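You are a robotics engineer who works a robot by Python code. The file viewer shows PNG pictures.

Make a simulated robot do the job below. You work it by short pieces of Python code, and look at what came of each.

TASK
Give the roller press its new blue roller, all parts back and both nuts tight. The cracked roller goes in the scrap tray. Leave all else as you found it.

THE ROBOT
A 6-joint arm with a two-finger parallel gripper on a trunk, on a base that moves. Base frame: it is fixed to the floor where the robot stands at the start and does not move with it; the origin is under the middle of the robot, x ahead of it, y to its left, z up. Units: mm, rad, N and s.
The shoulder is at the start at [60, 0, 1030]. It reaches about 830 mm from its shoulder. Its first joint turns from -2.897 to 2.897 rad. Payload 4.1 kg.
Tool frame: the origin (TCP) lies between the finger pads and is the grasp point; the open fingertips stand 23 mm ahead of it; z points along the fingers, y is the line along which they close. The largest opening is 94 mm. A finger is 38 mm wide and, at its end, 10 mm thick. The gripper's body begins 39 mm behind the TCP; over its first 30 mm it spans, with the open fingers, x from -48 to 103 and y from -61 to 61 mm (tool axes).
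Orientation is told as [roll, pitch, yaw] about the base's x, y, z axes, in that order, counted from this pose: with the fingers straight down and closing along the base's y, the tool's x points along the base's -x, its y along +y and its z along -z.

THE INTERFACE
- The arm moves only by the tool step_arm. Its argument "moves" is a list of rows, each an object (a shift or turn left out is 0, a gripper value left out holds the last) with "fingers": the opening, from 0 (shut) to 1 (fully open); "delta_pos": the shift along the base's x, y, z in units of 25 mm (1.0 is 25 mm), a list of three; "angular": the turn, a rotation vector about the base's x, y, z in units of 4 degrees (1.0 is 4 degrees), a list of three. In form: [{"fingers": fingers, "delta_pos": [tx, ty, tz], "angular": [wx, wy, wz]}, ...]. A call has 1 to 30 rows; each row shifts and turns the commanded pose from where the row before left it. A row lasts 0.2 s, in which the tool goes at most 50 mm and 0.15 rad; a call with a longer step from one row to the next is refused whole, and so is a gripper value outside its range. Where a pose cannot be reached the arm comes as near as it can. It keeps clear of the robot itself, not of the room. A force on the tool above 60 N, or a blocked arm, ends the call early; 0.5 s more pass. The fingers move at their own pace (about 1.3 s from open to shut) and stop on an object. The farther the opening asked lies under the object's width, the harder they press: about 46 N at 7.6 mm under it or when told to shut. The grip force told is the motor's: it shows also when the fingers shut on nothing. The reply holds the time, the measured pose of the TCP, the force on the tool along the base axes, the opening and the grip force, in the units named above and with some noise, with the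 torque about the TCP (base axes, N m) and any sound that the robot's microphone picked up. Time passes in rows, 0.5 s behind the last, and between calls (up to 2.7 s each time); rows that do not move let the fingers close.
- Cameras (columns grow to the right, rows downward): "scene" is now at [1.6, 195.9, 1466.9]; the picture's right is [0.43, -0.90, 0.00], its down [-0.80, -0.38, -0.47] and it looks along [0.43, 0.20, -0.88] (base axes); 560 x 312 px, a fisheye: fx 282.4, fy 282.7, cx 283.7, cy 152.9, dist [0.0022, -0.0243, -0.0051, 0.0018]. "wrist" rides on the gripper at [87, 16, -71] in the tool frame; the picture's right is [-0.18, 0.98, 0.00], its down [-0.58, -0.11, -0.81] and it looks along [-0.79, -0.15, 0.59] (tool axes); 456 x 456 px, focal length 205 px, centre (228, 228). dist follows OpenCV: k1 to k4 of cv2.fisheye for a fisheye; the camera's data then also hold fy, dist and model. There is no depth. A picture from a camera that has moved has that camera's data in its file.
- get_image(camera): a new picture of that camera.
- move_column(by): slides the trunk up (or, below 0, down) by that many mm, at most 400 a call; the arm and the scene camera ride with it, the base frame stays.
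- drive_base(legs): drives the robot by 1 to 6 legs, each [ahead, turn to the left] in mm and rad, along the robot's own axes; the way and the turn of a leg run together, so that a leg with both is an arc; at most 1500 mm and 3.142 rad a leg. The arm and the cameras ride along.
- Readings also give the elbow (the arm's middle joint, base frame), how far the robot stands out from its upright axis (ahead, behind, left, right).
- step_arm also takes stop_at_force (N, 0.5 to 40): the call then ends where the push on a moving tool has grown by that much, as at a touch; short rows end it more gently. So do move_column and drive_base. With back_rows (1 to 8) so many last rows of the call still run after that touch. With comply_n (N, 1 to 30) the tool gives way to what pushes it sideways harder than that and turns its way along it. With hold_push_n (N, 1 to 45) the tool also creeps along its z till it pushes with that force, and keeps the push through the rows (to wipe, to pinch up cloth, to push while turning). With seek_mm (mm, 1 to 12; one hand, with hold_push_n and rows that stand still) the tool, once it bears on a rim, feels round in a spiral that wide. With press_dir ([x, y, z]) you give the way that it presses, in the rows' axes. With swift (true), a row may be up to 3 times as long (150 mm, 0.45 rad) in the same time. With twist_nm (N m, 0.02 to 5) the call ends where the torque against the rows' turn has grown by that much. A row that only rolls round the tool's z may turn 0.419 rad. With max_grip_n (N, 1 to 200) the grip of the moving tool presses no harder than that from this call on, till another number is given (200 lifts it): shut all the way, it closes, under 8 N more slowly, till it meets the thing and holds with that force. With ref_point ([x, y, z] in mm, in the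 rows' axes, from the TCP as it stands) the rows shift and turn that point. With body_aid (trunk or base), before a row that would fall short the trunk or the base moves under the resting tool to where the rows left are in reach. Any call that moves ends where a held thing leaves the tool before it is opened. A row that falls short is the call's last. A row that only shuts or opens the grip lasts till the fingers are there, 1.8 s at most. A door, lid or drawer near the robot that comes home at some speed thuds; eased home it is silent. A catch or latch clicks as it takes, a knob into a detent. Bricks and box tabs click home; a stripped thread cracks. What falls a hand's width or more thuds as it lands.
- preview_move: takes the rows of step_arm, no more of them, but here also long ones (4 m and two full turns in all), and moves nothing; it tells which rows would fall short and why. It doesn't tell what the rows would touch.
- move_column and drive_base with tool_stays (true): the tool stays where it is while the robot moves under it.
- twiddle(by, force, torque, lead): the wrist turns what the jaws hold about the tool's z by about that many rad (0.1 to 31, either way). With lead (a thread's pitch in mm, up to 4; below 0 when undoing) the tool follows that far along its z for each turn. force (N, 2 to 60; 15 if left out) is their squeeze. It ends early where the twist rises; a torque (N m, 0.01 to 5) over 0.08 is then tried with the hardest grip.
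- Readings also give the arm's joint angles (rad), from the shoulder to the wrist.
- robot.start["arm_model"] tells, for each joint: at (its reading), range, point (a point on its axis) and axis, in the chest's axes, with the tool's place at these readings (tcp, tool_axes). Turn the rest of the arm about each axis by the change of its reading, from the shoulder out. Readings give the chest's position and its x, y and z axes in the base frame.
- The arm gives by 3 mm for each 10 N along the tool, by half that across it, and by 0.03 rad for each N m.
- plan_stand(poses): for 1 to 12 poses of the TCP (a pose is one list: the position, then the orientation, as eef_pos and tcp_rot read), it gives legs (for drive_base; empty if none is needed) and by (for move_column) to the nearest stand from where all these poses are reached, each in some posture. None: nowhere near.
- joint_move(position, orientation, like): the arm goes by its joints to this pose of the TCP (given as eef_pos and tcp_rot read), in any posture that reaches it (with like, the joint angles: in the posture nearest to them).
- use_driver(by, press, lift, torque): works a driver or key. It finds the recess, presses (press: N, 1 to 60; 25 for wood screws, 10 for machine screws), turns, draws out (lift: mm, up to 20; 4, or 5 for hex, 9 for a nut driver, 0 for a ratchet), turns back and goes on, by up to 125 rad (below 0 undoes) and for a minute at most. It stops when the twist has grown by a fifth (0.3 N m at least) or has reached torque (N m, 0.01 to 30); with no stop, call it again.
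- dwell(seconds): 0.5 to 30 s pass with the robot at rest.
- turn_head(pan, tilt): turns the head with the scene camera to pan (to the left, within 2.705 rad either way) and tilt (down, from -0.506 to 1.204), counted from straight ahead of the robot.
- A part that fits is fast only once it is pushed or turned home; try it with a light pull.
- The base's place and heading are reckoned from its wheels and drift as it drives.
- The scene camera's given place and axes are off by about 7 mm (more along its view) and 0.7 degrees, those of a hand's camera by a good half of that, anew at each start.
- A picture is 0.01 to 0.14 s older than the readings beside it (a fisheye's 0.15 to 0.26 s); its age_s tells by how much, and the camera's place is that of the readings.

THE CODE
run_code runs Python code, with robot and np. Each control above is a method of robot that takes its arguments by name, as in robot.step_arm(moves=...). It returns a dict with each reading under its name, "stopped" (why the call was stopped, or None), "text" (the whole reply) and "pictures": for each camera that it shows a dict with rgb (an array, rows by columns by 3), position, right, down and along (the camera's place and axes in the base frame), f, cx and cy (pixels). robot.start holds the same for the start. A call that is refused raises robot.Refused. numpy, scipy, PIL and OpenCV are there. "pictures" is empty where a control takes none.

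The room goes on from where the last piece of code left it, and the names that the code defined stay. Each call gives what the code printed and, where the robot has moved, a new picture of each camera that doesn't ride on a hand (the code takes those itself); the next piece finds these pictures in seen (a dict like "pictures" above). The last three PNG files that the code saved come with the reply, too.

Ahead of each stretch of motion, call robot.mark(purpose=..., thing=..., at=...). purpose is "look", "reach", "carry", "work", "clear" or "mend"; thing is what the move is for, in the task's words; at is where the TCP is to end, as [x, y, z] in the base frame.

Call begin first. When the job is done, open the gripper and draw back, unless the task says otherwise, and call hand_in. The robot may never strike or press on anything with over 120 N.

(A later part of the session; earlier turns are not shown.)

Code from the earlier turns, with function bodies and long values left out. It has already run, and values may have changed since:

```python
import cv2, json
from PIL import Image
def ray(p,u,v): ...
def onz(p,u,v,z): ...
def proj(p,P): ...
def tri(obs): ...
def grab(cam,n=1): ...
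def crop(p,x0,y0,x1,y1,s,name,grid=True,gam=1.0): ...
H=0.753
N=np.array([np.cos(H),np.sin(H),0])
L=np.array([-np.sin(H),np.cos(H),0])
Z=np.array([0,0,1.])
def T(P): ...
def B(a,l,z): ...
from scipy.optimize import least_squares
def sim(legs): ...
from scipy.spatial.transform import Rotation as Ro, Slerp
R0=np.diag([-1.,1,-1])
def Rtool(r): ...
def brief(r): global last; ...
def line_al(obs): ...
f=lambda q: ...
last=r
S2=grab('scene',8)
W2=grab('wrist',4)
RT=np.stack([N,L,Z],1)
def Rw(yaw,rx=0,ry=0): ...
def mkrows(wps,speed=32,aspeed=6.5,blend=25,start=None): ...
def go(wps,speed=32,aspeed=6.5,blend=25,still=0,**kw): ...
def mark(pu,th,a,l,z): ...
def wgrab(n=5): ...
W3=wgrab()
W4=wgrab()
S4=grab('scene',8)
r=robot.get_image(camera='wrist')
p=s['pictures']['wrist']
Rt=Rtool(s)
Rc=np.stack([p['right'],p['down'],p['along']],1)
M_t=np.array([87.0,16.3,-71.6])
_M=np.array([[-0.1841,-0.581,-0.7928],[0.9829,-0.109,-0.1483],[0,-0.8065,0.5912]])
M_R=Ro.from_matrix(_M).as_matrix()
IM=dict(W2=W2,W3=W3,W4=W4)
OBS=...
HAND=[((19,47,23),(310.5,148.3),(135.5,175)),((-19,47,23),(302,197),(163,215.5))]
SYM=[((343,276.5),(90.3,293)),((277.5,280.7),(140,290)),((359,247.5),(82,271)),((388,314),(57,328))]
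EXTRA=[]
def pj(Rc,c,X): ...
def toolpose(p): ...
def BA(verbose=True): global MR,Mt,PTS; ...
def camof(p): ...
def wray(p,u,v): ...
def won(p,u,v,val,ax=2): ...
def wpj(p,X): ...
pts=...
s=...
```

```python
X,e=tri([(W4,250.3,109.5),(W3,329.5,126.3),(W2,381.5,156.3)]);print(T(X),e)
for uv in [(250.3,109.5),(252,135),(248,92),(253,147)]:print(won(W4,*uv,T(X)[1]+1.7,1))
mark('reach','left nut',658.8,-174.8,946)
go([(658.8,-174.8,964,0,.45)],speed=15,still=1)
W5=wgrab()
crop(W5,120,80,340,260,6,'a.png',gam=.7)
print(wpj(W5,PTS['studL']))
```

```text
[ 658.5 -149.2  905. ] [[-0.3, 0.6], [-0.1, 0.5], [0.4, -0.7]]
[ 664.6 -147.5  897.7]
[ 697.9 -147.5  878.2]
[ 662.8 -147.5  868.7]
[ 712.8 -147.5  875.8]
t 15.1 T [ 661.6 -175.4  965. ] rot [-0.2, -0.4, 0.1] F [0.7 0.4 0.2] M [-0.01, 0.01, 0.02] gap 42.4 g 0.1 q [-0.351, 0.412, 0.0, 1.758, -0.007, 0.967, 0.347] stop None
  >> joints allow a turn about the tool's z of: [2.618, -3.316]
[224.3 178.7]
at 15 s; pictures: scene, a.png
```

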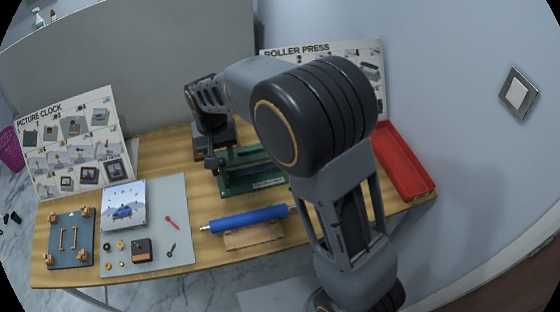

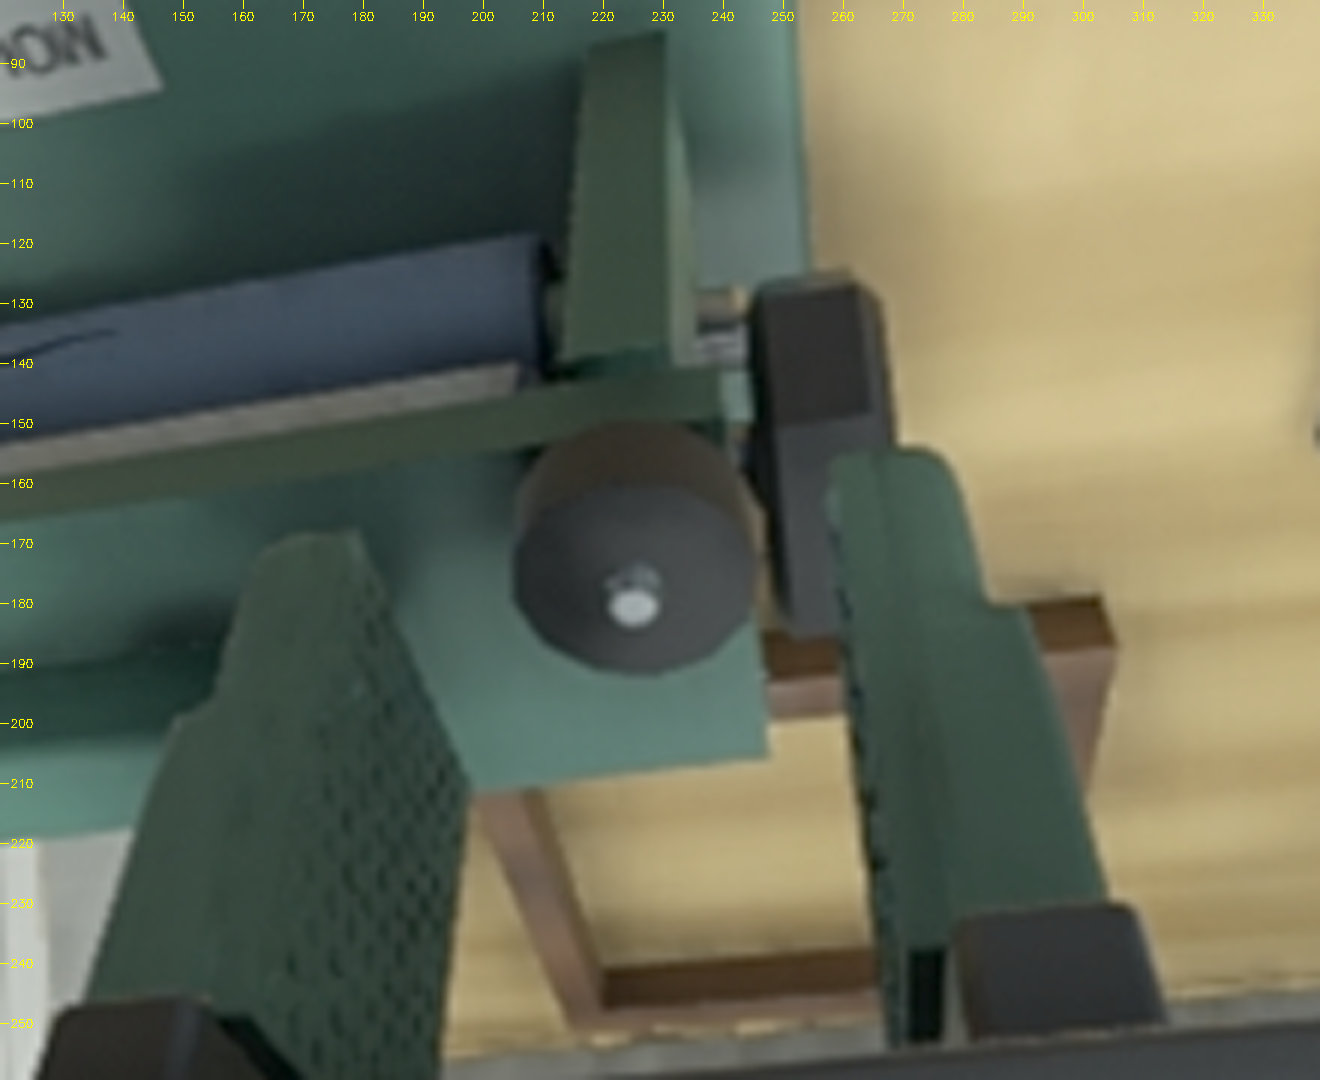

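```python
IM['W5']=W5
OBS['studL'].append(('W5',225,180.8));OBS['lab1'].append(('W5',146.7,94.2));OBS['cheekL'].append(('W5',217,87.3))
OBS['brBL']=[('W4',238,168.3),('W5',247.5,205.5)]
OBS['frFL']=[('W4',294.5,164),('W5',305.5,186.8)]
OBS['knobv']=[('W4',250.3,109.5),('W5',264.3,148.2),('W3',329.5,126.3)]
BA()
print(T(W5['cam'][3]),T(W5['tcp']),np.round(W5['R'].T@(W5['position']-W5['tcp']),2))
pts=[(225,160),(236,162),(243.5,169),(245.3,177),(241,186),(227,191.7),(215,189.7),(207,183),(205,175),(208,167),(215,162)]
for z in (932,934,936):
    P=np.array([won(W5,u,v,z) for u,v in pts])
    s=least_squares(lambda c:np.linalg.norm(P[:,:2]-c[:2],axis=1)-c[2],[659,-175,14]);print(z,s.x,s.fun.round(1))
print('nut lower edge',won(W5,224,149.5,PTS['studL'][0]-13,0))
```

```text
mount [-0.0, -0.37, -0.25, -3.2, 1.0, 2.76] sd [0.1, 0.25, 0.19, 0.99, 0.55, 1.18] cost 12.3 hand [[18.0, 47.1, 22.8], [-18.0, 47.1, 22.9]]
studL [ 658.7 -174.7  937.7] sd [1.  0.9 1.6] [[0.1, 0.0], [0.1, 0.1], [0.2, 0.1], [-0.3, -0.2]]
screwL [ 634.  -159.3  831.1] sd [1.  1.  2.1] [[0.0, -0.2], [-0.1, -0.0], [0.0, 0.1]]
screwR [ 632.2 -418.6  831.1] sd [1.7 1.3 2.1] [[0.2, -0.0], [-0.2, 0.1]]
mat [740.2 -55.8 828.7] sd [1.3 3.2 4. ] [[0.1, 0.0], [-0.1, 0.2], [0.1, -0.1]]
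lab1 [ 641.7 -243.9  828.8] sd [1.1 0.9 1.7] [[-0.4, 0.1], [-0.1, -0.1], [0.2, -0.2], [0.1, 0.2]]
lab2 [ 625.4 -243.6  828.8] sd [1.1 0.9 1.7] [[-0.1, 0.3], [-0.0, 0.2], [0.1, -0.3]]
lab3 [ 624.8 -334.1  828.8] sd [1.2 1.1 1.7] [[0.3, -0.0], [-0.0, 0.2], [-0.2, -0.0]]
lab4 [ 641.6 -334.2  828.8] sd [1.3 1.1 1.7] [[0.0, -0.4], [-0.0, -0.2], [-0.0, 0.3]]
brFR [ 649.  -415.5  920. ] sd [1.9 1.1 2.1] [[-0.1, 0.3], [0.0, -0.3]]
ribFL [ 669.6 -220.7  936.4] sd [1.2 0.8 1.8] [[-0.0, 0.4], [0.0, -0.3]]
ribFR [ 670.2 -358.4  934.6] sd [1.3 0.9 1.5] [[-0.1, -0.1], [0.1, 0.6], [-0.0, -0.3]]
cheekL [ 646.5 -180.2  831.7] sd [1.1 0.9 2.2] [[0.1, 0.2], [-0.2, -0.2], [0.2, -0.1], [-0.1, 0.1]]
cheekR [ 646.6 -399.   828.6] sd [1.6 1.2 1.9] [[0.0, -0.4], [0.1, -0.2], [-0.1, 0.4]]
brBL [ 704.1 -164.   919.7] sd [2.  1.7 2.9] [[-0.5, 0.1], [0.4, -0.1]]
frFL [772.9 -92.8 839.3] sd [2.9 5.  6.1] [[0.2, -0.1], [-0.2, 0.1]]
knobv [ 660.7 -147.9  908. ] sd [1.1 1.2 2.2] [[-0.2, 0.3], [0.0, -0.3], [0.2, -0.0]]
[ 659.5 -175.2  965.1] [ 661.6 -175.4  965. ] [ 90.7  16.6 -73. ]
932 [ 660.8 -174.9   12.9] [-0.1  0.2 -0.  -0.1  0.  -0.   0.1  0.  -0.1  0.  -0. ]
934 [ 659.1 -174.6   12.6] [-0.1  0.2 -0.  -0.1  0.  -0.   0.1  0.  -0.1  0.  -0. ]
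936 [ 657.4 -174.2   12.4] [-0.1  0.2 -0.  -0.1  0.  -0.   0.1  0.  -0.1  0.  -0. ]
nut lower edge [ 645.7 -172.8  925.4]
at 15 s; pictures: none, as the robot has not moved
```

```python
for i in range(3):
    p=robot.get_image(camera='wrist')['pictures']['wrist'];print(T(p['position']),p['age_s'])
print(T(W5['position']))
r=brief(robot.dwell(seconds=.5))
p=robot.get_image(camera='wrist')['pictures']['wrist'];print(T(p['position']))
Rt=Rtool(r);Rc=np.stack([p['right'],p['down'],p['along']],1);print(np.round(Rt.T@(p['position']-r['eef_pos']),2).tolist(),np.round(Rt.T@Rc,4).tolist())
print(r['text'])
```

```text
[ 570.4 -158.7 1037.3] 0.029
[ 570.4 -158.7 1037.3] 0.029
[ 570.4 -158.7 1037.3] 0.029
[ 570.4 -158.7 1037.3]
t 15.6 T [ 661.5 -175.4  965.3] rot [-0.2, -0.4, 0.1] F [-1.3  0.7 -0.9] M [0.01, 0.03, -0.02] gap 42.4 g 0.1 q [-0.351, 0.412, 0.0, 1.758, -0.007, 0.967, 0.347] stop None
  >> mean force: [-0.22, -0.04, -0.27]
[ 570.3 -158.6 1037.6]
[90.65, 16.58, -73.0] [[-0.1828, -0.582, -0.7923], [0.9831, -0.1096, -0.1463], [-0.0017, -0.8056, 0.5924]]
t: 15.6
eef_pos: [602.6, 324.4, 965.3]
tcp_rot: [-0.004, -0.007, 0.754]
force: [-1.4, -0.4, -0.9]
mean force: [-0.22, -0.04, -0.27]
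ft_torque: [-0.01, 0.03, -0.02]
finger_gap: 42.4
gripper_force: 0.1
joint angles: [-0.351, 0.412, 0.0, 1.758, -0.007, 0.967, 0.347]
elbow: [464.4, 55.8, 1301.3]
trunk travel left (down, up): [-460.0, 130.0]
robot x, y, heading: [348.5, -123.0, 0.748]
stands out: [541.0, 259.0, 273.0, 268.0]
chest position: [348.4, -124.1, 1030.1]
chest axes: [[0.7329, 0.6803, 0.0], [-0.6803, 0.7329, -0.0001], [-0.0001, 0.0001, 1.0]]
head pan, tilt: [-0.3, 0.852]
at 16 s; pictures: scene
```

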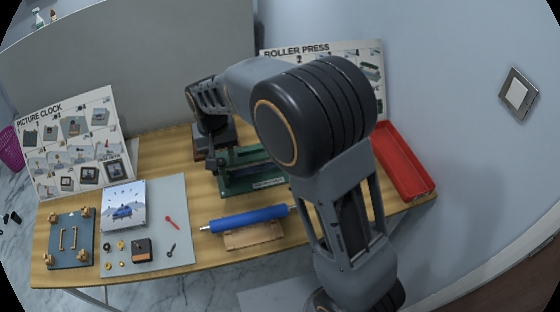

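```python
am=robot.start['arm_model']
def FK(q,cp,ca):
    R=np.eye(3);t=np.zeros(3)
    for i in range(7):
        ax=np.array(am['axis'][i])
        if not ax.any():continue
        Ri=Ro.from_rotvec(ax/np.linalg.norm(ax)*(q[i]-am['at'][i])).as_matrix();p=np.array(am['point'][i])
        t=t+R@(p-Ri@p);R=R@Ri
    C=np.array(ca).T
    return C@R@np.array(am['tool_axes']).T, C@(R@np.array(am['tcp'])+t)+cp
qs=dict(W2=[0.066,-0.206,0,2.103,0,1.244,-0.066],W3=[-0.201,0.094,0,1.885,-0.002,1.162,0.201],W4=[-0.356,0.394,0,1.656,-0.002,1.094,0.347],W5=[-0.351,0.412,0,1.758,-0.007,0.967,0.347])
for k,q in qs.items():
    R,t=FK(q,r['chest position'],r['chest axes']);p=IM[k]
    Rc=Ro.from_matrix(np.stack([p['right'],p['down'],p['along']],1)).as_matrix();R2=Rc@M_R.T;t2=np.array(p['position'])-R2@M_t
    print(k,'FK',T(t),'eef',T(p['tcp']),'cam',T(t2),'BA',T(p['cam'][3]))
def mk_tp(w):
    def tp(p):
        Rc=Ro.from_matrix(np.stack([p['right'],p['down'],p['along']],1)).as_matrix();R=Rc@M_R.T;t=np.array(p['position'])-R@M_t
        R=Ro.from_matrix([R,p['R']]).mean(weights=[w+1e-9,1-w+1e-9]).as_matrix();return R,w*t+(1-w)*p['tcp']
    return tp
for w in (0,.5,1):
    toolpose=mk_tp(w);print(w);BA(['studL']);print(T(W5['cam'][3]), PTS['studL']-T(W5['cam'][3]))
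```

```text
W2 FK [ 531.  -350.5 1092.5] eef [ 529.6 -351.1 1092.8] cam [ 529.3 -351.1 1093. ] BA [ 529.4 -350.9 1092.9]
W3 FK [ 611.  -253.6 1060. ] eef [ 608.9 -253.5 1059.6] cam [ 609.2 -254.4 1059.1] BA [ 609.4 -254.1 1059.7]
W4 FK [ 669.4 -168.2 1004.2] eef [ 668.8 -169.4 1003.8] cam [ 668.3 -168.5 1004.5] BA [ 668.5 -169.  1004.2]
W5 FK [ 660.2 -174.8  964.6] eef [ 661.6 -175.4  965. ] cam [ 657.9 -174.9  966.2] BA [ 659.5 -175.2  965.1]
0
mount [0.05, -0.58, -0.15, -2.9, 1.24, 3.07] sd [0.1, 0.28, 0.19, 1.01, 0.56, 1.2] cost 15.4 hand [[18.0, 47.1, 22.8], [-18.0, 47.1, 22.9]]
studL [ 659.2 -174.9  937.9] sd [1.  0.9 1.6] [[0.1, -0.1], [-0.0, -0.0], [0.3, 0.1], [-0.3, -0.1]]
[ 660.7 -175.5  964.5] [ -1.5   0.6 -26.6]
0.5
mount [-0.0, -0.37, -0.25, -3.2, 1.0, 2.76] sd [0.1, 0.25, 0.19, 0.99, 0.55, 1.18] cost 12.3 hand [[18.0, 47.1, 22.8], [-18.0, 47.1, 22.9]]
studL [ 658.7 -174.7  937.7] sd [1.  0.9 1.6] [[0.1, 0.0], [0.1, 0.1], [0.2, 0.1], [-0.3, -0.2]]
[ 659.5 -175.2  965.1] [ -0.8   0.5 -27.5]
1
mount [-0.05, -0.15, -0.37, -3.51, 0.73, 2.45] sd [0.1, 0.23, 0.19, 0.97, 0.56, 1.17] cost 13.9 hand [[18.0, 47.1, 22.8], [-17.9, 47.1, 22.9]]
studL [ 658.1 -174.6  937.3] sd [1.  0.9 1.6] [[0.0, 0.2], [0.1, 0.1], [0.1, 0.1], [-0.2, -0.2]]
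[ 658.1 -175.   965.8] [ -0.    0.4 -28.5]
at 16 s; pictures: none, as the robot has not moved
```

```python
def campose(p):
    Rc=Ro.from_matrix(np.stack([p['right'],p['down'],p['along']],1)).as_matrix();R=Rc@M_R.T;return R,np.array(p['position'])-R@M_t
def est(r,p=None):
    if p is None: p=robot.get_image(camera='wrist')['pictures']['wrist']
    a=[(Rtool(r),np.array(r['eef_pos'])),FK(r['joint angles'],r['chest position'],r['chest axes']),campose(p)]
    return np.mean([x[1] for x in a],0),Ro.from_matrix([x[0] for x in a]).mean().as_matrix()
def eul(R): return np.round(Ro.from_matrix(RT.T@R@R0.T).as_euler('zxy',degrees=True)[[1,2,0]],2).tolist()
for k,c in dict(W2=(530,-350.9,1092.8),W3=(610,-254.2,1059.7),W4=(669,-168.9,1004.6),W5=(659.6,-174.9,965.4)).items():
    p=IM[k];Rf=FK(qs[k],r['chest position'],r['chest axes'])[0]
    p['R']=Ro.from_matrix([p['R'],Rf,campose(p)[0]]).mean().as_matrix();p['tcp']=B(*c)
toolpose=lambda p:(p['R'],p['tcp'])
CMD=[B(659.6,-174.8,965.3),Ro.from_euler('xyz',np.radians([-.12,-.38,0])+[0,0,H]).as_matrix()@R0]
def brief(r,resync=False):
    global last,EST,CMD;last=r;EST=est(r)
    if resync or r['stopped']: CMD=list(EST)
    F=r.get('mean force',r['force'])
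    print('t',r['t'],'est',T(EST[0]),eul(EST[1]),'cmd',T(CMD[0]),'Fm' if 'mean force' in r else 'F',T(F),'M',np.round(T(r['ft_torque']),2).tolist(),'gap',r['finger_gap'],'g',r['gripper_force'],'q6',r['joint angles'][-1],'stop',r['stopped'])
    known=('t','eef_pos','tcp_rot','force','mean force','ft_torque','finger_gap','gripper_force','joint angles','elbow','trunk travel left (down, up)','robot x, y, heading','stands out','chest position','chest axes','head pan, tilt',"joints allow a turn about the tool's z of")
    for ln in r['text'].split('\n'):
        if ln.split(':')[0] not in known: print('  >>',ln)
    return r
def go(wps,speed=32,aspeed=6.5,blend=25,still=0,pre=[],post=[],**kw):
    global CMD
    rows=pre+(mkrows(wps,speed,aspeed,blend,start=CMD) if wps else [])+post+[dict(delta_pos=[0,0,0])]*still
    for i in range(0,len(rows),30):
        r=robot.step_arm(moves=rows[i:i+30],**kw)
        for w in rows[i:i+30]:
            CMD=[CMD[0]+25*np.array(w.get('delta_pos',[0,0,0])),Ro.from_rotvec(np.radians(4*np.array(w.get('angular',[0,0,0]),float))).as_matrix()@CMD[1]]
        brief(r,resync=('hold_push_n' in kw or 'comply_n' in kw))
        if r['stopped']:break
    return r
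def wgrab(n=5):
    p=grab('wrist',n)
    if np.linalg.norm(EST[0]-CMD[0])<2.5:
        p['tcp']=.6*EST[0]+.4*CMD[0];p['R']=Ro.from_matrix([EST[1],CMD[1]]).mean(weights=[.75,.25]).as_matrix()
    else: p['tcp'],p['R']=EST
    p['gap']=last['finger_gap'];return p
BA(['studL'])
sL=PTS['studL'].copy()
go([(sL[0],sL[1],946.5,0)],speed=10,still=2)
W6=wgrab()
mark('work','left nut',sL[0],sL[1],960)
brief(robot.twiddle(by=-12.5,lead=-1.0,torque=1.5,force=20),True)
W7=wgrab()
crop(W6,150,120,320,270,6,'a.png',gam=.7);crop(W7,150,120,320,270,6,'b.png',gam=.7)
print(wpj(W6,sL),wpj(W7,sL))
```

```text
mount [-0.02, -0.25, -0.28, -3.4, 0.92, 2.6] sd [0.1, 0.24, 0.19, 0.97, 0.55, 1.17] cost 11.1 hand [[18.0, 47.1, 22.8], [-17.9, 47.1, 22.9]]
studL [ 659.2 -174.7  937.4] sd [1.  0.9 1.6] [[0.0, 0.1], [0.1, 0.0], [0.2, 0.1], [-0.3, -0.1]]
t 16.9 est [ 659.8 -175.   946.3] [-0.09, 0.15, 0.15] cmd [ 659.2 -174.7  946.5] Fm [ 0.6  0.1 -0.1] M [-0.01, -0.0, 0.02] gap 42.4 g 0.0 q6 0.342 stop None
t 49.8 est [ 657.6 -174.1  948.9] [0.26, 0.34, -4.0] cmd [ 657.6 -174.1  948.9] Fm [-0.2 -0.4 -1.3] M [0.02, -0.01, 0.03] gap 39.2 g 0.0 q6 0.41 stop None
  >> fingers rolled: -12.497
  >> strokes: 6
[224.1 203.9] [223.6 203.3]
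at 50 s; pictures: scene, a.png, b.png
```

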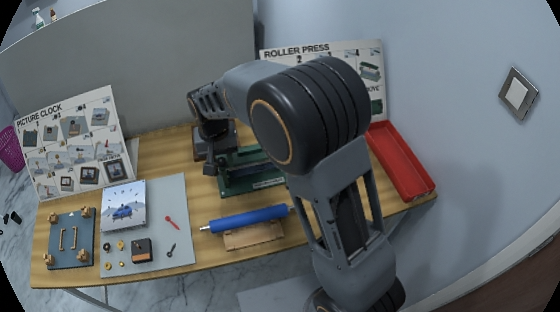

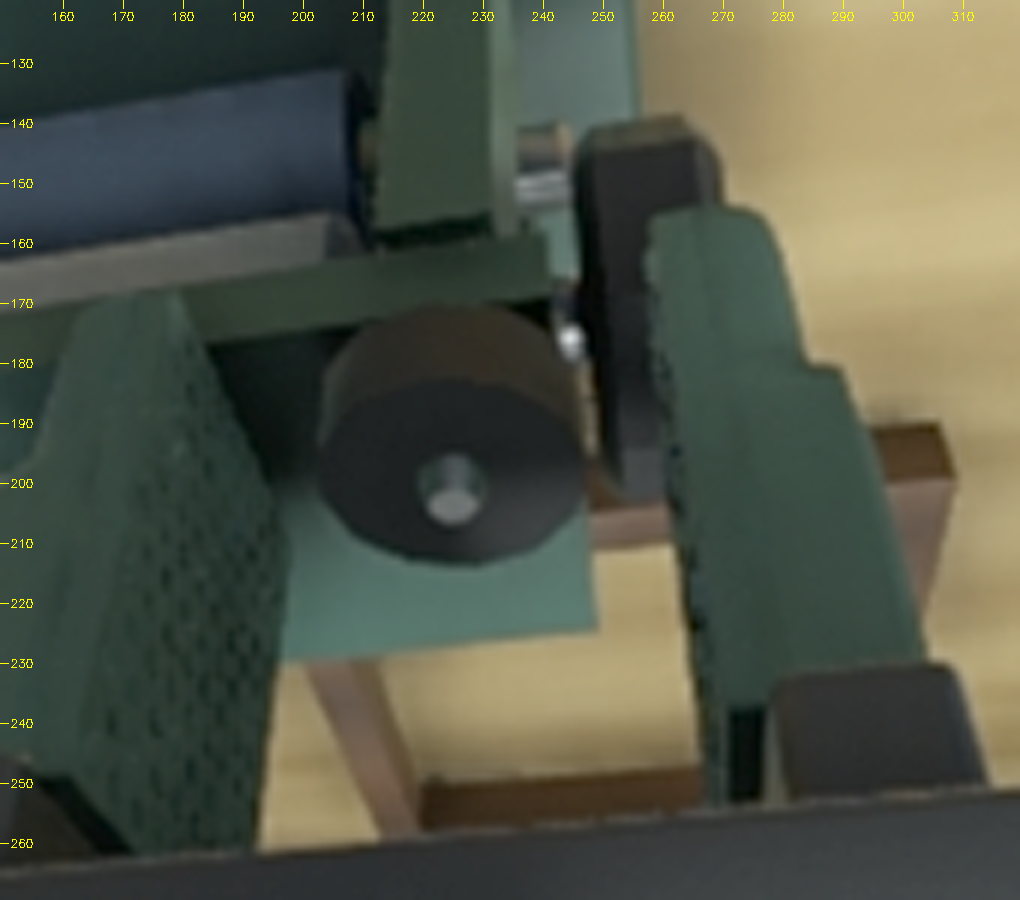

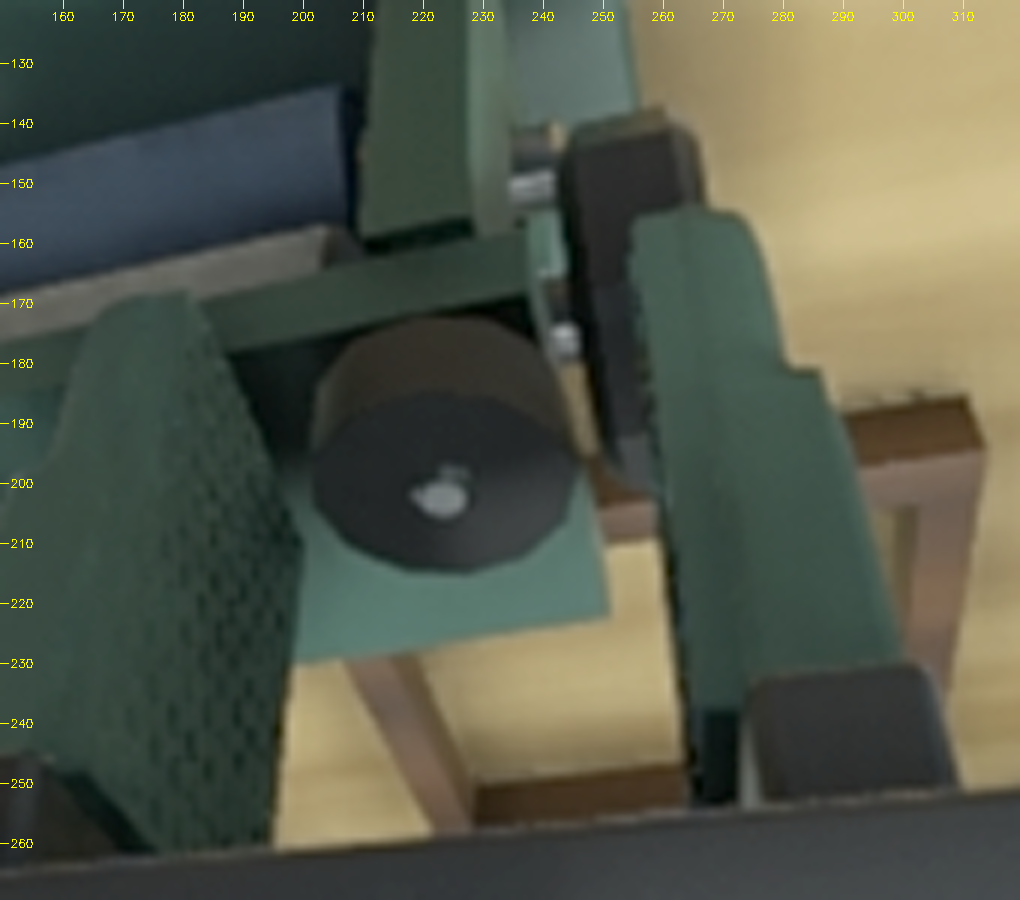

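```python
crop(W6,195,165,255,220,14,'a.png',gam=.55);crop(W7,195,165,255,220,14,'b.png',gam=.55)
for p,tip,fr,bk,lo in [(W6,(224.9,203.6),(225,182.7),(225.5,213.7),(225,170.3)),(W7,(223.4,202.6),(223.5,184.8),(224,215.2),(223.5,172.2))]:
    c=won(p,*tip,sL[2]);print(c,T(p['tcp']),won(p,*fr,c[0]-12.8,0)[2],won(p,*bk,c[0]+12.8,0)[2],won(p,*lo,c[0]-12.8,0)[2])
```

```text
[ 659.  -174.2  937.4] [ 659.5 -174.9  946.4] 934.9146435215885 933.8547143198376 925.0042438969008
[ 658.6 -174.6  937.4] [ 657.6 -174.1  948.9] 937.2709169381021 935.7669271535422 927.0811382827912
at 50 s; pictures: a.png, b.png
```

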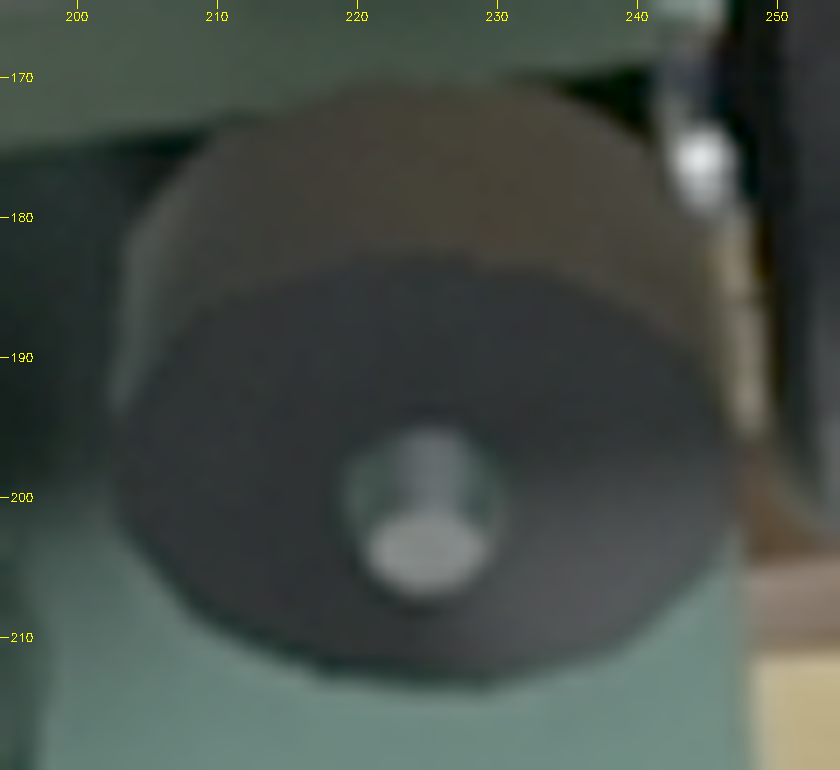

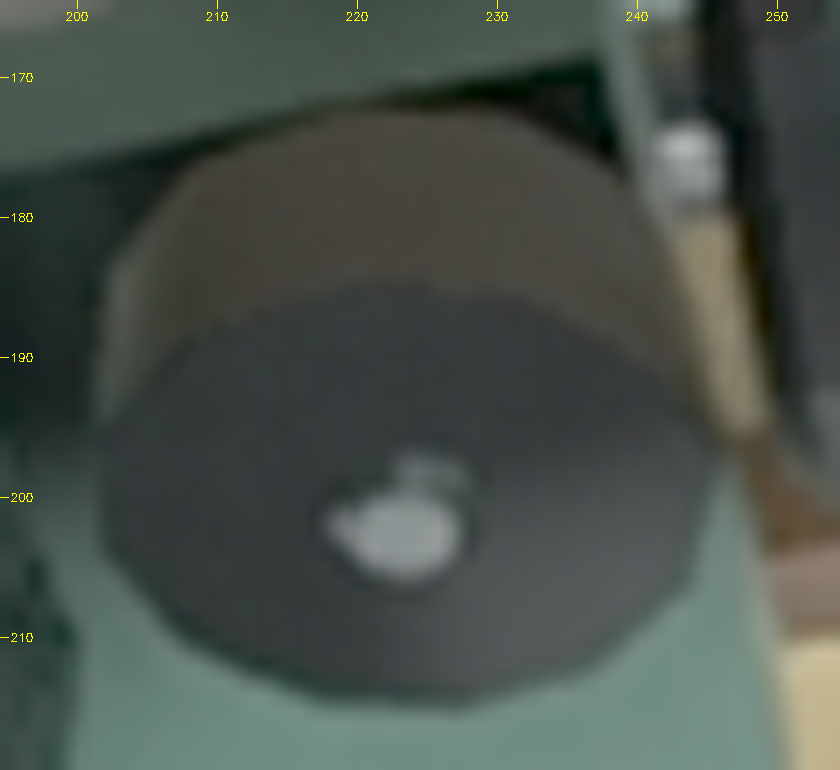

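```python
brief(robot.twiddle(by=-31,lead=-1.1,force=20),True)
W8=wgrab()
crop(W8,150,120,320,270,6,'a.png',gam=.6)
print(wpj(W8,sL))
```

```text
t 83.8 est [ 658.4 -173.5  956.4] [-0.39, 1.22, 166.41] cmd [ 658.4 -173.5  956.4] F [-0.2  0.6 -0.3] M [0.03, 0.05, 0.0] gap 25.4 g 18.3 q6 -2.557 stop it has come off its thread and is still held
  >> fingers rolled: -15.533
  >> strokes: 6
  >> stopped: it has come off its thread and is still held
[224.8 189.9]
at 84 s; pictures: scene, a.png
```

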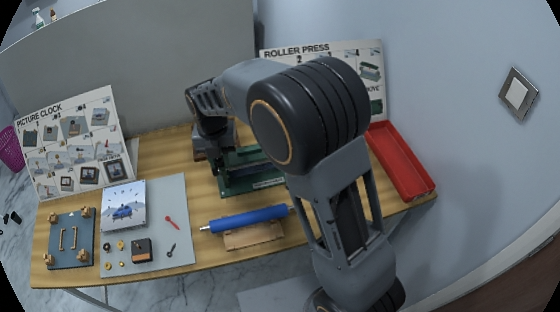

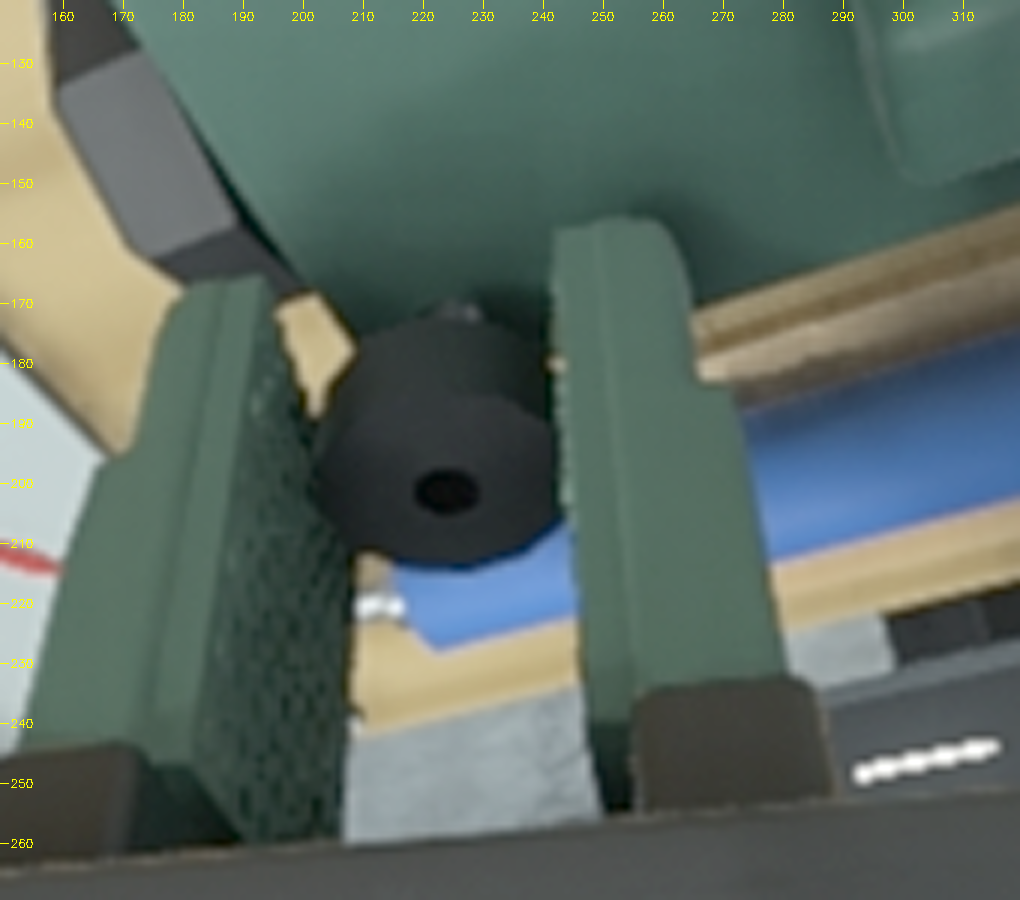

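```python
crop(W8,0,0,456,280,3,'a.png',gam=.7)
# calibrate scene camera with known points
kn=[('studL',220.5,160.4),('screwL',222.7,193),('screwR',311.7,172.2),('mat',183.7,172.3),('brBL',214.5,153),('brFR',311,147.7),('lab2',253,189),('lab3',284.7,181.3)]
def fixS(p,x):
    q=dict(p);R=Ro.from_rotvec(np.radians(x[:3])).as_matrix()
    for k in('right','down','along'):q[k]=R@p[k]
    q['position']=p['position']+x[3:];return q
f=lambda x:np.r_[np.concatenate([(proj(fixS(S2,x),B(*PTS[k]))[0]-[u,v])/.4 for k,u,v in kn]),x[:3]/.7,x[3:]/8]
s=least_squares(f,np.zeros(6));SX=s.x;print(SX,s.fun)
def topview(p,z,name,a0=420,a1=1000,l0=-850,l1=50,s=1.6):
    A,Lq=np.meshgrid(np.arange(a1,a0,-1/s),np.arange(l1,l0,-1/s),indexing='ij')
    P=A.reshape(-1,1)*N+Lq.reshape(-1,1)*L+z*Z
    if p.get('model')=='fisheye': uv=proj(fixS(p,SX),P)
    else:
        Rc,c=camof(p)[:2];y=(P-c)@Rc;uv=227.5+205*y[:,:2]/np.maximum(y[:,2:],1e-3)
    uv=uv.reshape(*A.shape,2).astype(np.float32)
    im=cv2.remap((255*(p['rgb']/255.)**.7).astype(np.uint8),uv[...,0],uv[...,1],cv2.INTER_CUBIC)
    st=50 if s<3 else 10
    for a in range(int(a0//st+1)*st,int(a1),st):
        y=int((a1-a)*s);cv2.line(im,(0,y),(10,y),(255,255,0),1);cv2.putText(im,str(a),(12,y+4),0,.4,(255,255,0),1)
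        for l in range(int(l0//st+1)*st,int(l1),st):cv2.circle(im,(int((l1-l)*s),y),1,(255,255,0),-1)
    for l in range(int(l0//st+1)*st,int(l1),st):
        x=int((l1-l)*s);cv2.line(im,(x,0),(x,10),(255,255,0),1);cv2.putText(im,str(-l),(x-12,22),0,.4,(255,255,0),1)
    Image.fromarray(im).save(name)
topview(S4,821,'b.png');topview(W2,821,'c.png')
```

```text
[-0.7 -0.1  0.3  2.6 -1.1 -6.2] [-0.4  0.2 -0.   0.1 -0.2 -0.3  0.1 -0.   1.1  0.1  0.3 -0.8  0.   0.
 -0.7  0.6 -0.9 -0.1  0.4  0.3 -0.1 -0.8]
at 84 s; pictures: a.png, b.png, c.png
```

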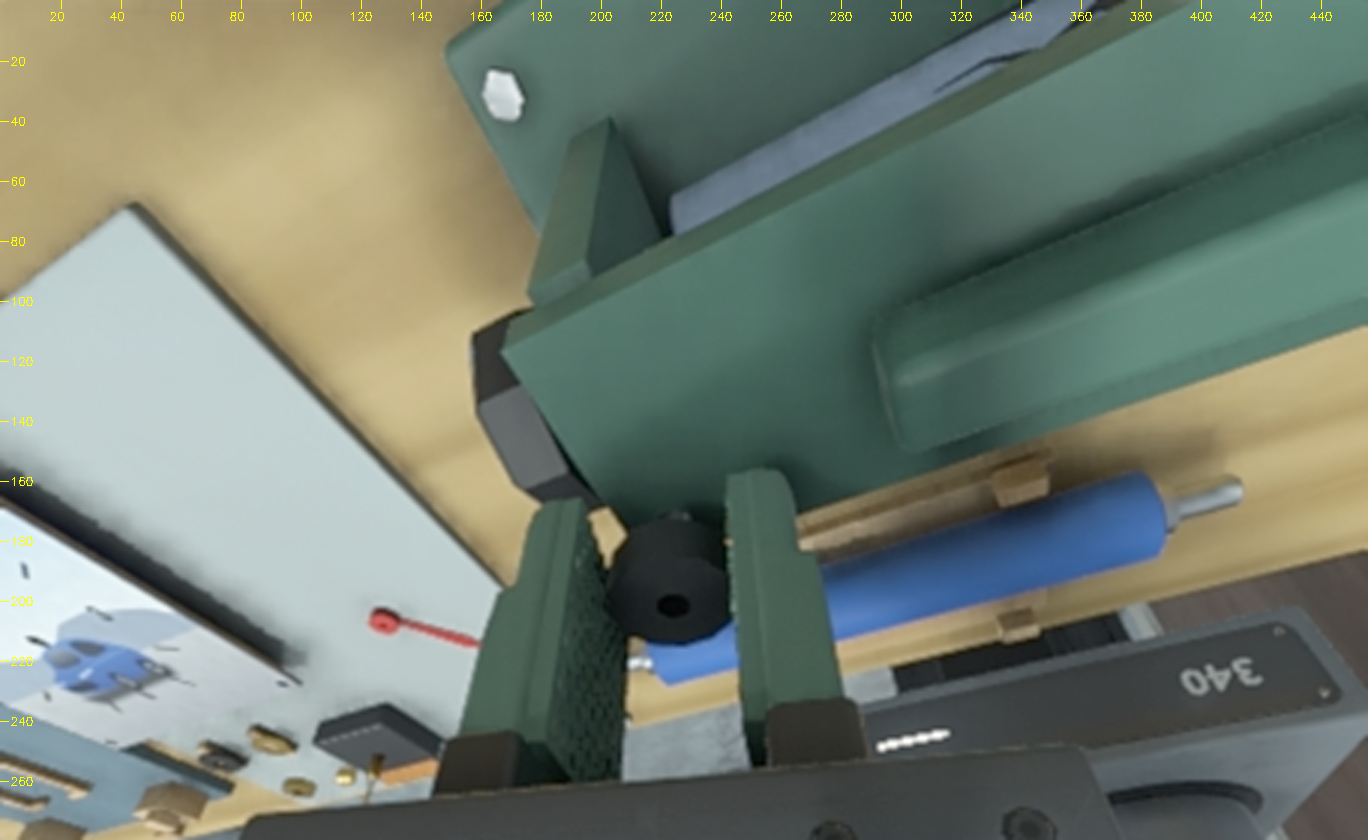

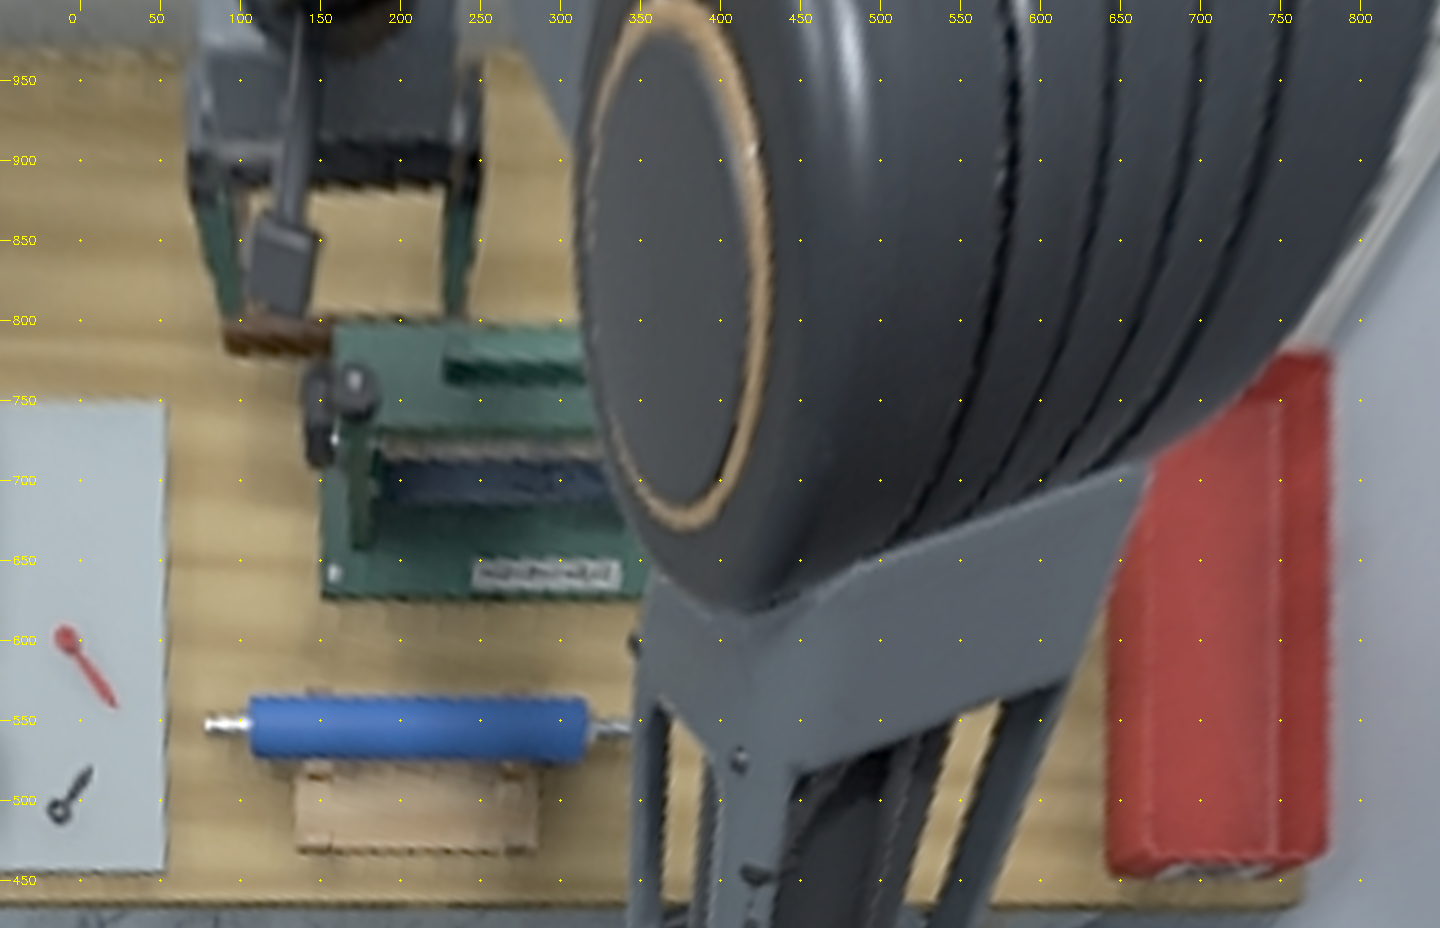

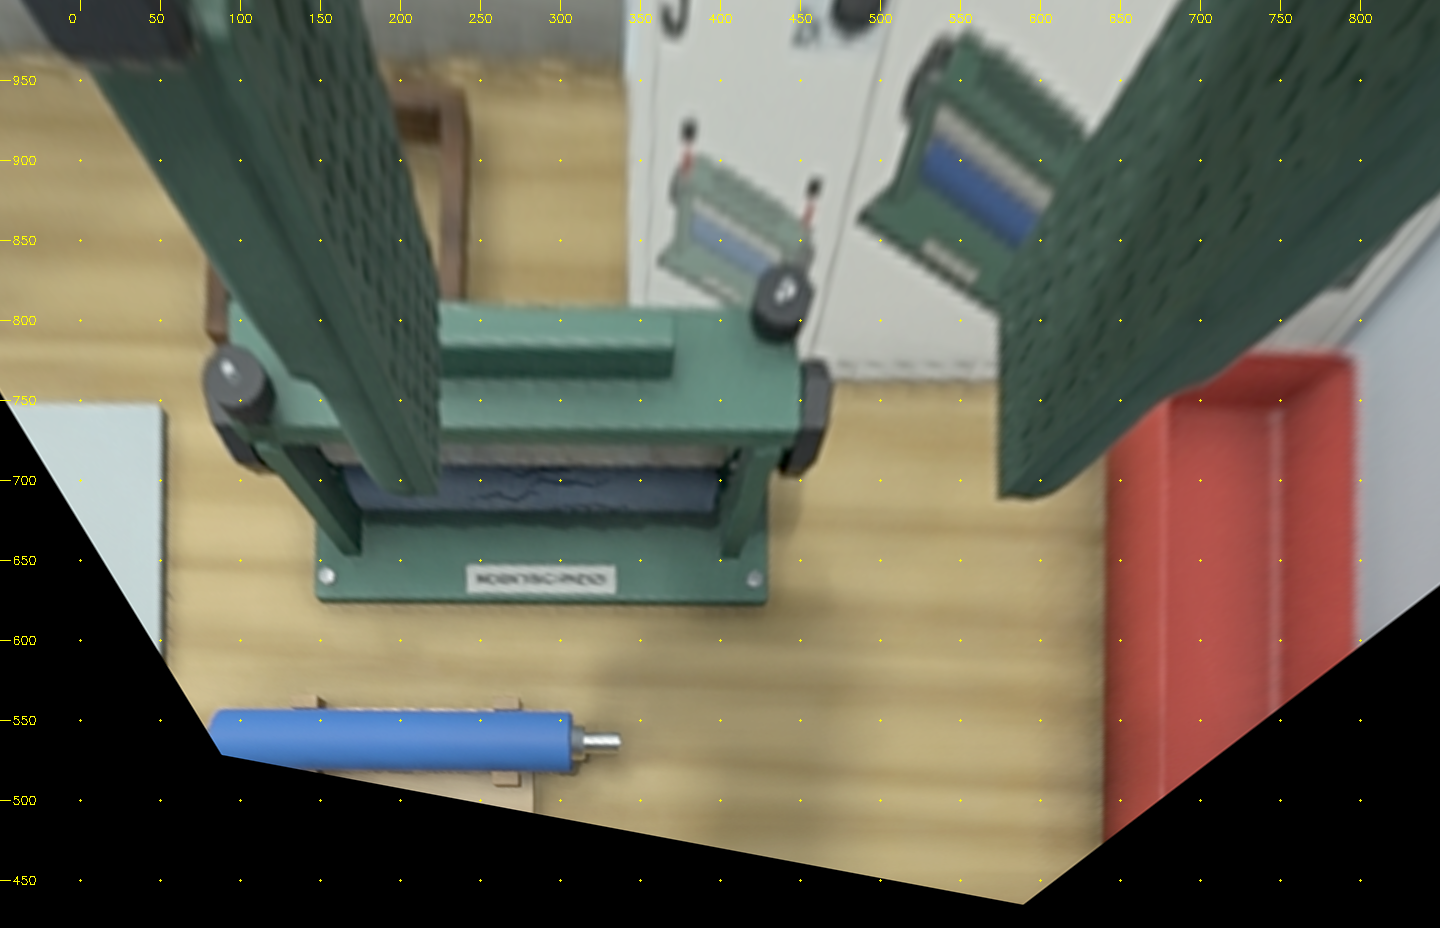

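```python
IM['W6']=W6;IM['W7']=W7;IM['W8']=W8
OBS['studL']+=[('W6',224.9,204),('W7',223.3,202.8)]
OBS['brBL']+=[('W6',249,224.3),('W7',251,222.2),('W8',166.7,116.3)]
OBS['mat']+=[('W8',43,68.3)]
OBS['axR']=[('W2',236.5,60),('W8',413,163)]
BA()
mark('carry','left nut',655,-590,848)
c=T(CMD[0])
go([(c[0],c[1],975)],speed=8)
go([(c[0],c[1],1015),(655,-385,1010,0)],aspeed=8,blend=30)
W9=wgrab()
crop(W9,0,0,456,280,3,'a.png',gam=.7)
```

```text
mount [0.05, -0.12, -0.19, -2.86, 1.57, 1.78] sd [0.08, 0.18, 0.16, 0.75, 0.46, 1.01] cost 15.2 hand [[18.2, 47.3, 22.9], [-18.0, 47.2, 23.0]]
studL [ 658.6 -174.2  937.6] sd [0.6 0.5 1.2] [[0.2, 0.2], [0.2, 0.1], [0.4, 0.3], [-0.1, -0.1], [-0.2, -0.2], [-0.1, -0.1]]
screwL [ 633.2 -159.   831.1] sd [0.6 0.6 1.7] [[0.1, -0.2], [-0.0, -0.1], [-0.1, 0.2]]
screwR [ 631.3 -418.8  831.1] sd [1.3 0.9 1.7] [[0.1, -0.0], [-0.1, 0.0]]
mat [740.9 -54.6 826.1] sd [0.7 1.2 1.8] [[-0.1, -0.2], [-0.3, 0.1], [-0.1, -0.2], [-0.3, 0.2]]
lab1 [ 640.7 -243.7  829.3] sd [0.6 0.5 1.4] [[-0.3, 0.1], [-0.0, -0.2], [0.1, -0.2], [0.1, 0.2]]
lab2 [ 624.5 -243.4  829.3] sd [0.6 0.6 1.4] [[-0.0, 0.3], [-0.0, 0.1], [0.0, -0.2]]
lab3 [ 623.8 -334.1  829.2] sd [0.8 0.7 1.4] [[0.2, -0.0], [-0.0, 0.2], [-0.1, -0.0]]
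lab4 [ 640.6 -334.2  829.3] sd [0.8 0.7 1.4] [[-0.0, -0.3], [-0.0, -0.2], [0.0, 0.3]]
brFR [ 648.2 -415.3  920.7] sd [1.7 0.8 2. ] [[-0.1, 0.5], [0.1, -0.3]]
ribFL [ 669.3 -220.5  936.6] sd [0.9 0.6 1.6] [[-0.0, 0.4], [0.0, -0.3]]
ribFR [ 669.6 -358.2  935.2] sd [1.  0.7 1.3] [[-0.1, 0.1], [0.1, 0.6], [-0.0, -0.4]]
cheekL [ 645.8 -180.   831.4] sd [0.6 0.6 1.8] [[0.1, 0.1], [-0.2, -0.3], [0.2, -0.0], [-0.1, 0.1]]
cheekR [ 645.4 -398.9  829.4] sd [1.2 0.9 1.7] [[0.0, -0.3], [0.1, -0.2], [-0.1, 0.4]]
brBL [ 702.4 -163.6  921.1] sd [0.5 0.4 1. ] [[-0.6, -0.3], [0.3, -0.0], [0.2, 0.2], [0.4, 0.2], [0.2, -0.1]]
frFL [772.6 -92.2 838.5] sd [2.7 4.8 5.8] [[0.2, -0.1], [-0.2, 0.1]]
knobv [ 660.6 -147.4  907.7] sd [0.7 0.9 1.9] [[-0.1, 0.4], [-0.1, -0.3], [0.3, -0.1]]
axR [ 529.3 -336.7  845.8] sd [0.7 0.8 1.4] [[0.0, -0.0], [0.0, -0.0]]
t 85.0 est [ 657.8 -173.5  975.8] [-0.4, 1.22, 166.43] cmd [ 658.4 -173.5  975. ] F [ 0.2 -0.2 -0.4] M [-0.02, -0.01, -0.01] gap 24.5 g 44.2 q6 -2.557 stop None
t 90.2 est [ 654.3 -385.8 1010.5] [0.0, -0.05, -0.03] cmd [ 655. -385. 1010.] F [ 0.4 -0.9  0.2] M [-0.01, -0.0, -0.02] gap 24.5 g 43.8 q6 -0.131 stop None
at 90 s; pictures: scene, a.png
```

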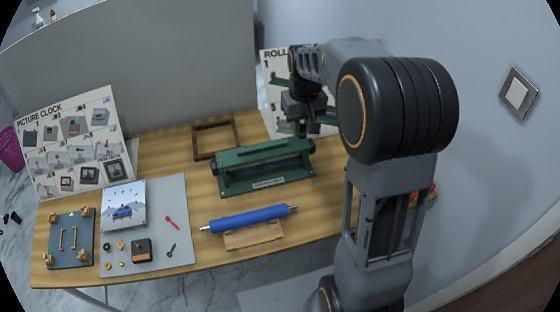

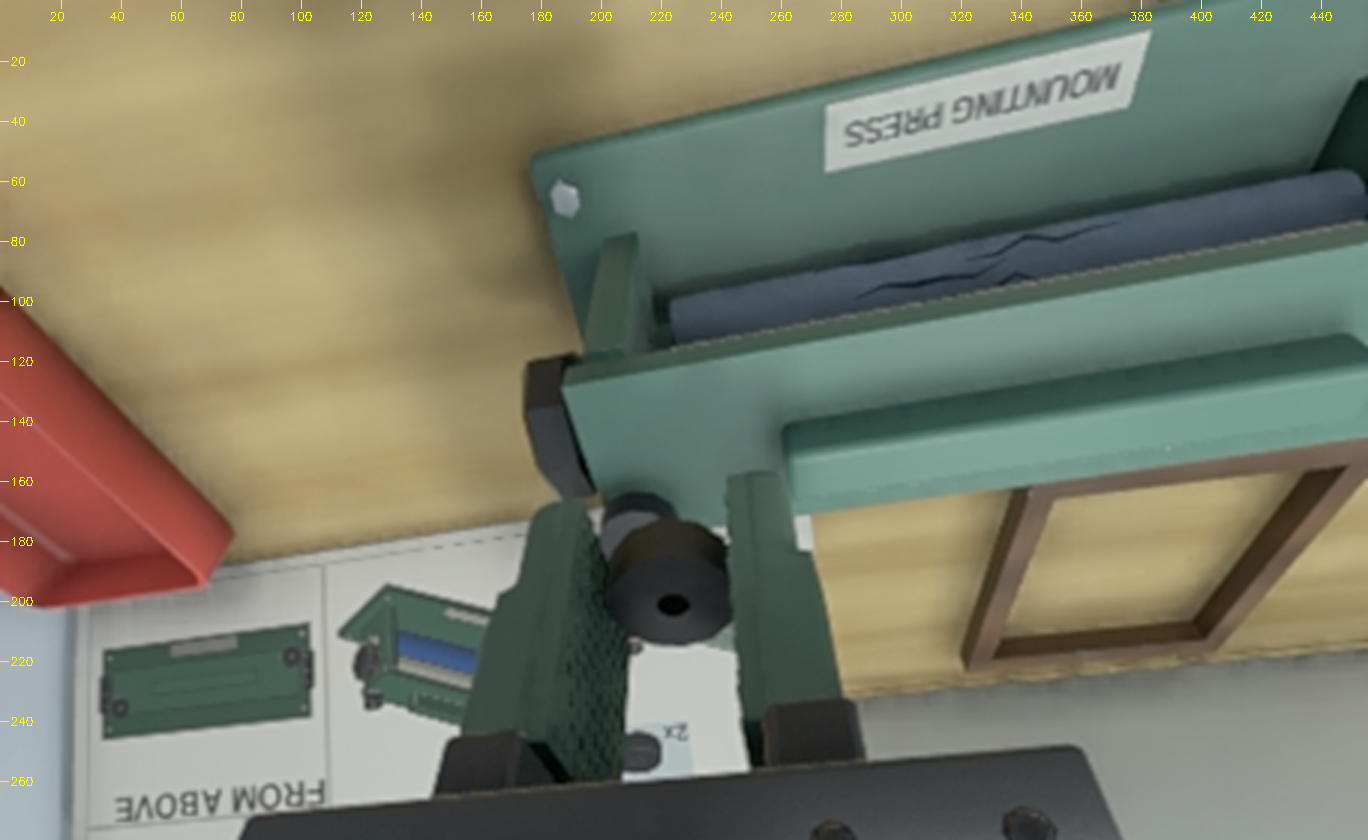

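```python
go([(655,-580,985),(655,-580,862)],blend=50)
r=go([(655,-580,842)],speed=2.5,stop_at_force=4,max_grip_n=25)
W10=wgrab()
crop(W10,0,60,456,300,3,'a.png',gam=.7)
crop(W9,160,0,400,190,6,'b.png',gam=.7)
```

```text
t 93.0 est [ 652.4 -579.6  863.5] [0.07, 0.01, 0.03] cmd [ 655. -580.  862.] F [-0.1  0.1 -0.6] M [0.02, -0.03, 0.0] gap 24.5 g 44.3 q6 -0.534 stop None
t 95.4 est [ 653.9 -580.1  844.9] [0.03, -0.04, 0.03] cmd [ 653.9 -580.1  844.9] F [ 0.7 -0.9  0.9] M [-0.0, 0.01, -0.01] gap 25.1 g 23.8 q6 -0.534 stop stopped in row 10: the force on the tool changed by as much as was asked; the commanded pose now lies on the row's line, as far along as the tool got
  >> stopped in row 10: the force on the tool changed by as much as was asked; the commanded pose now lies on the row's line, as far along as the tool got
at 95 s; pictures: scene, a.png, b.png
```

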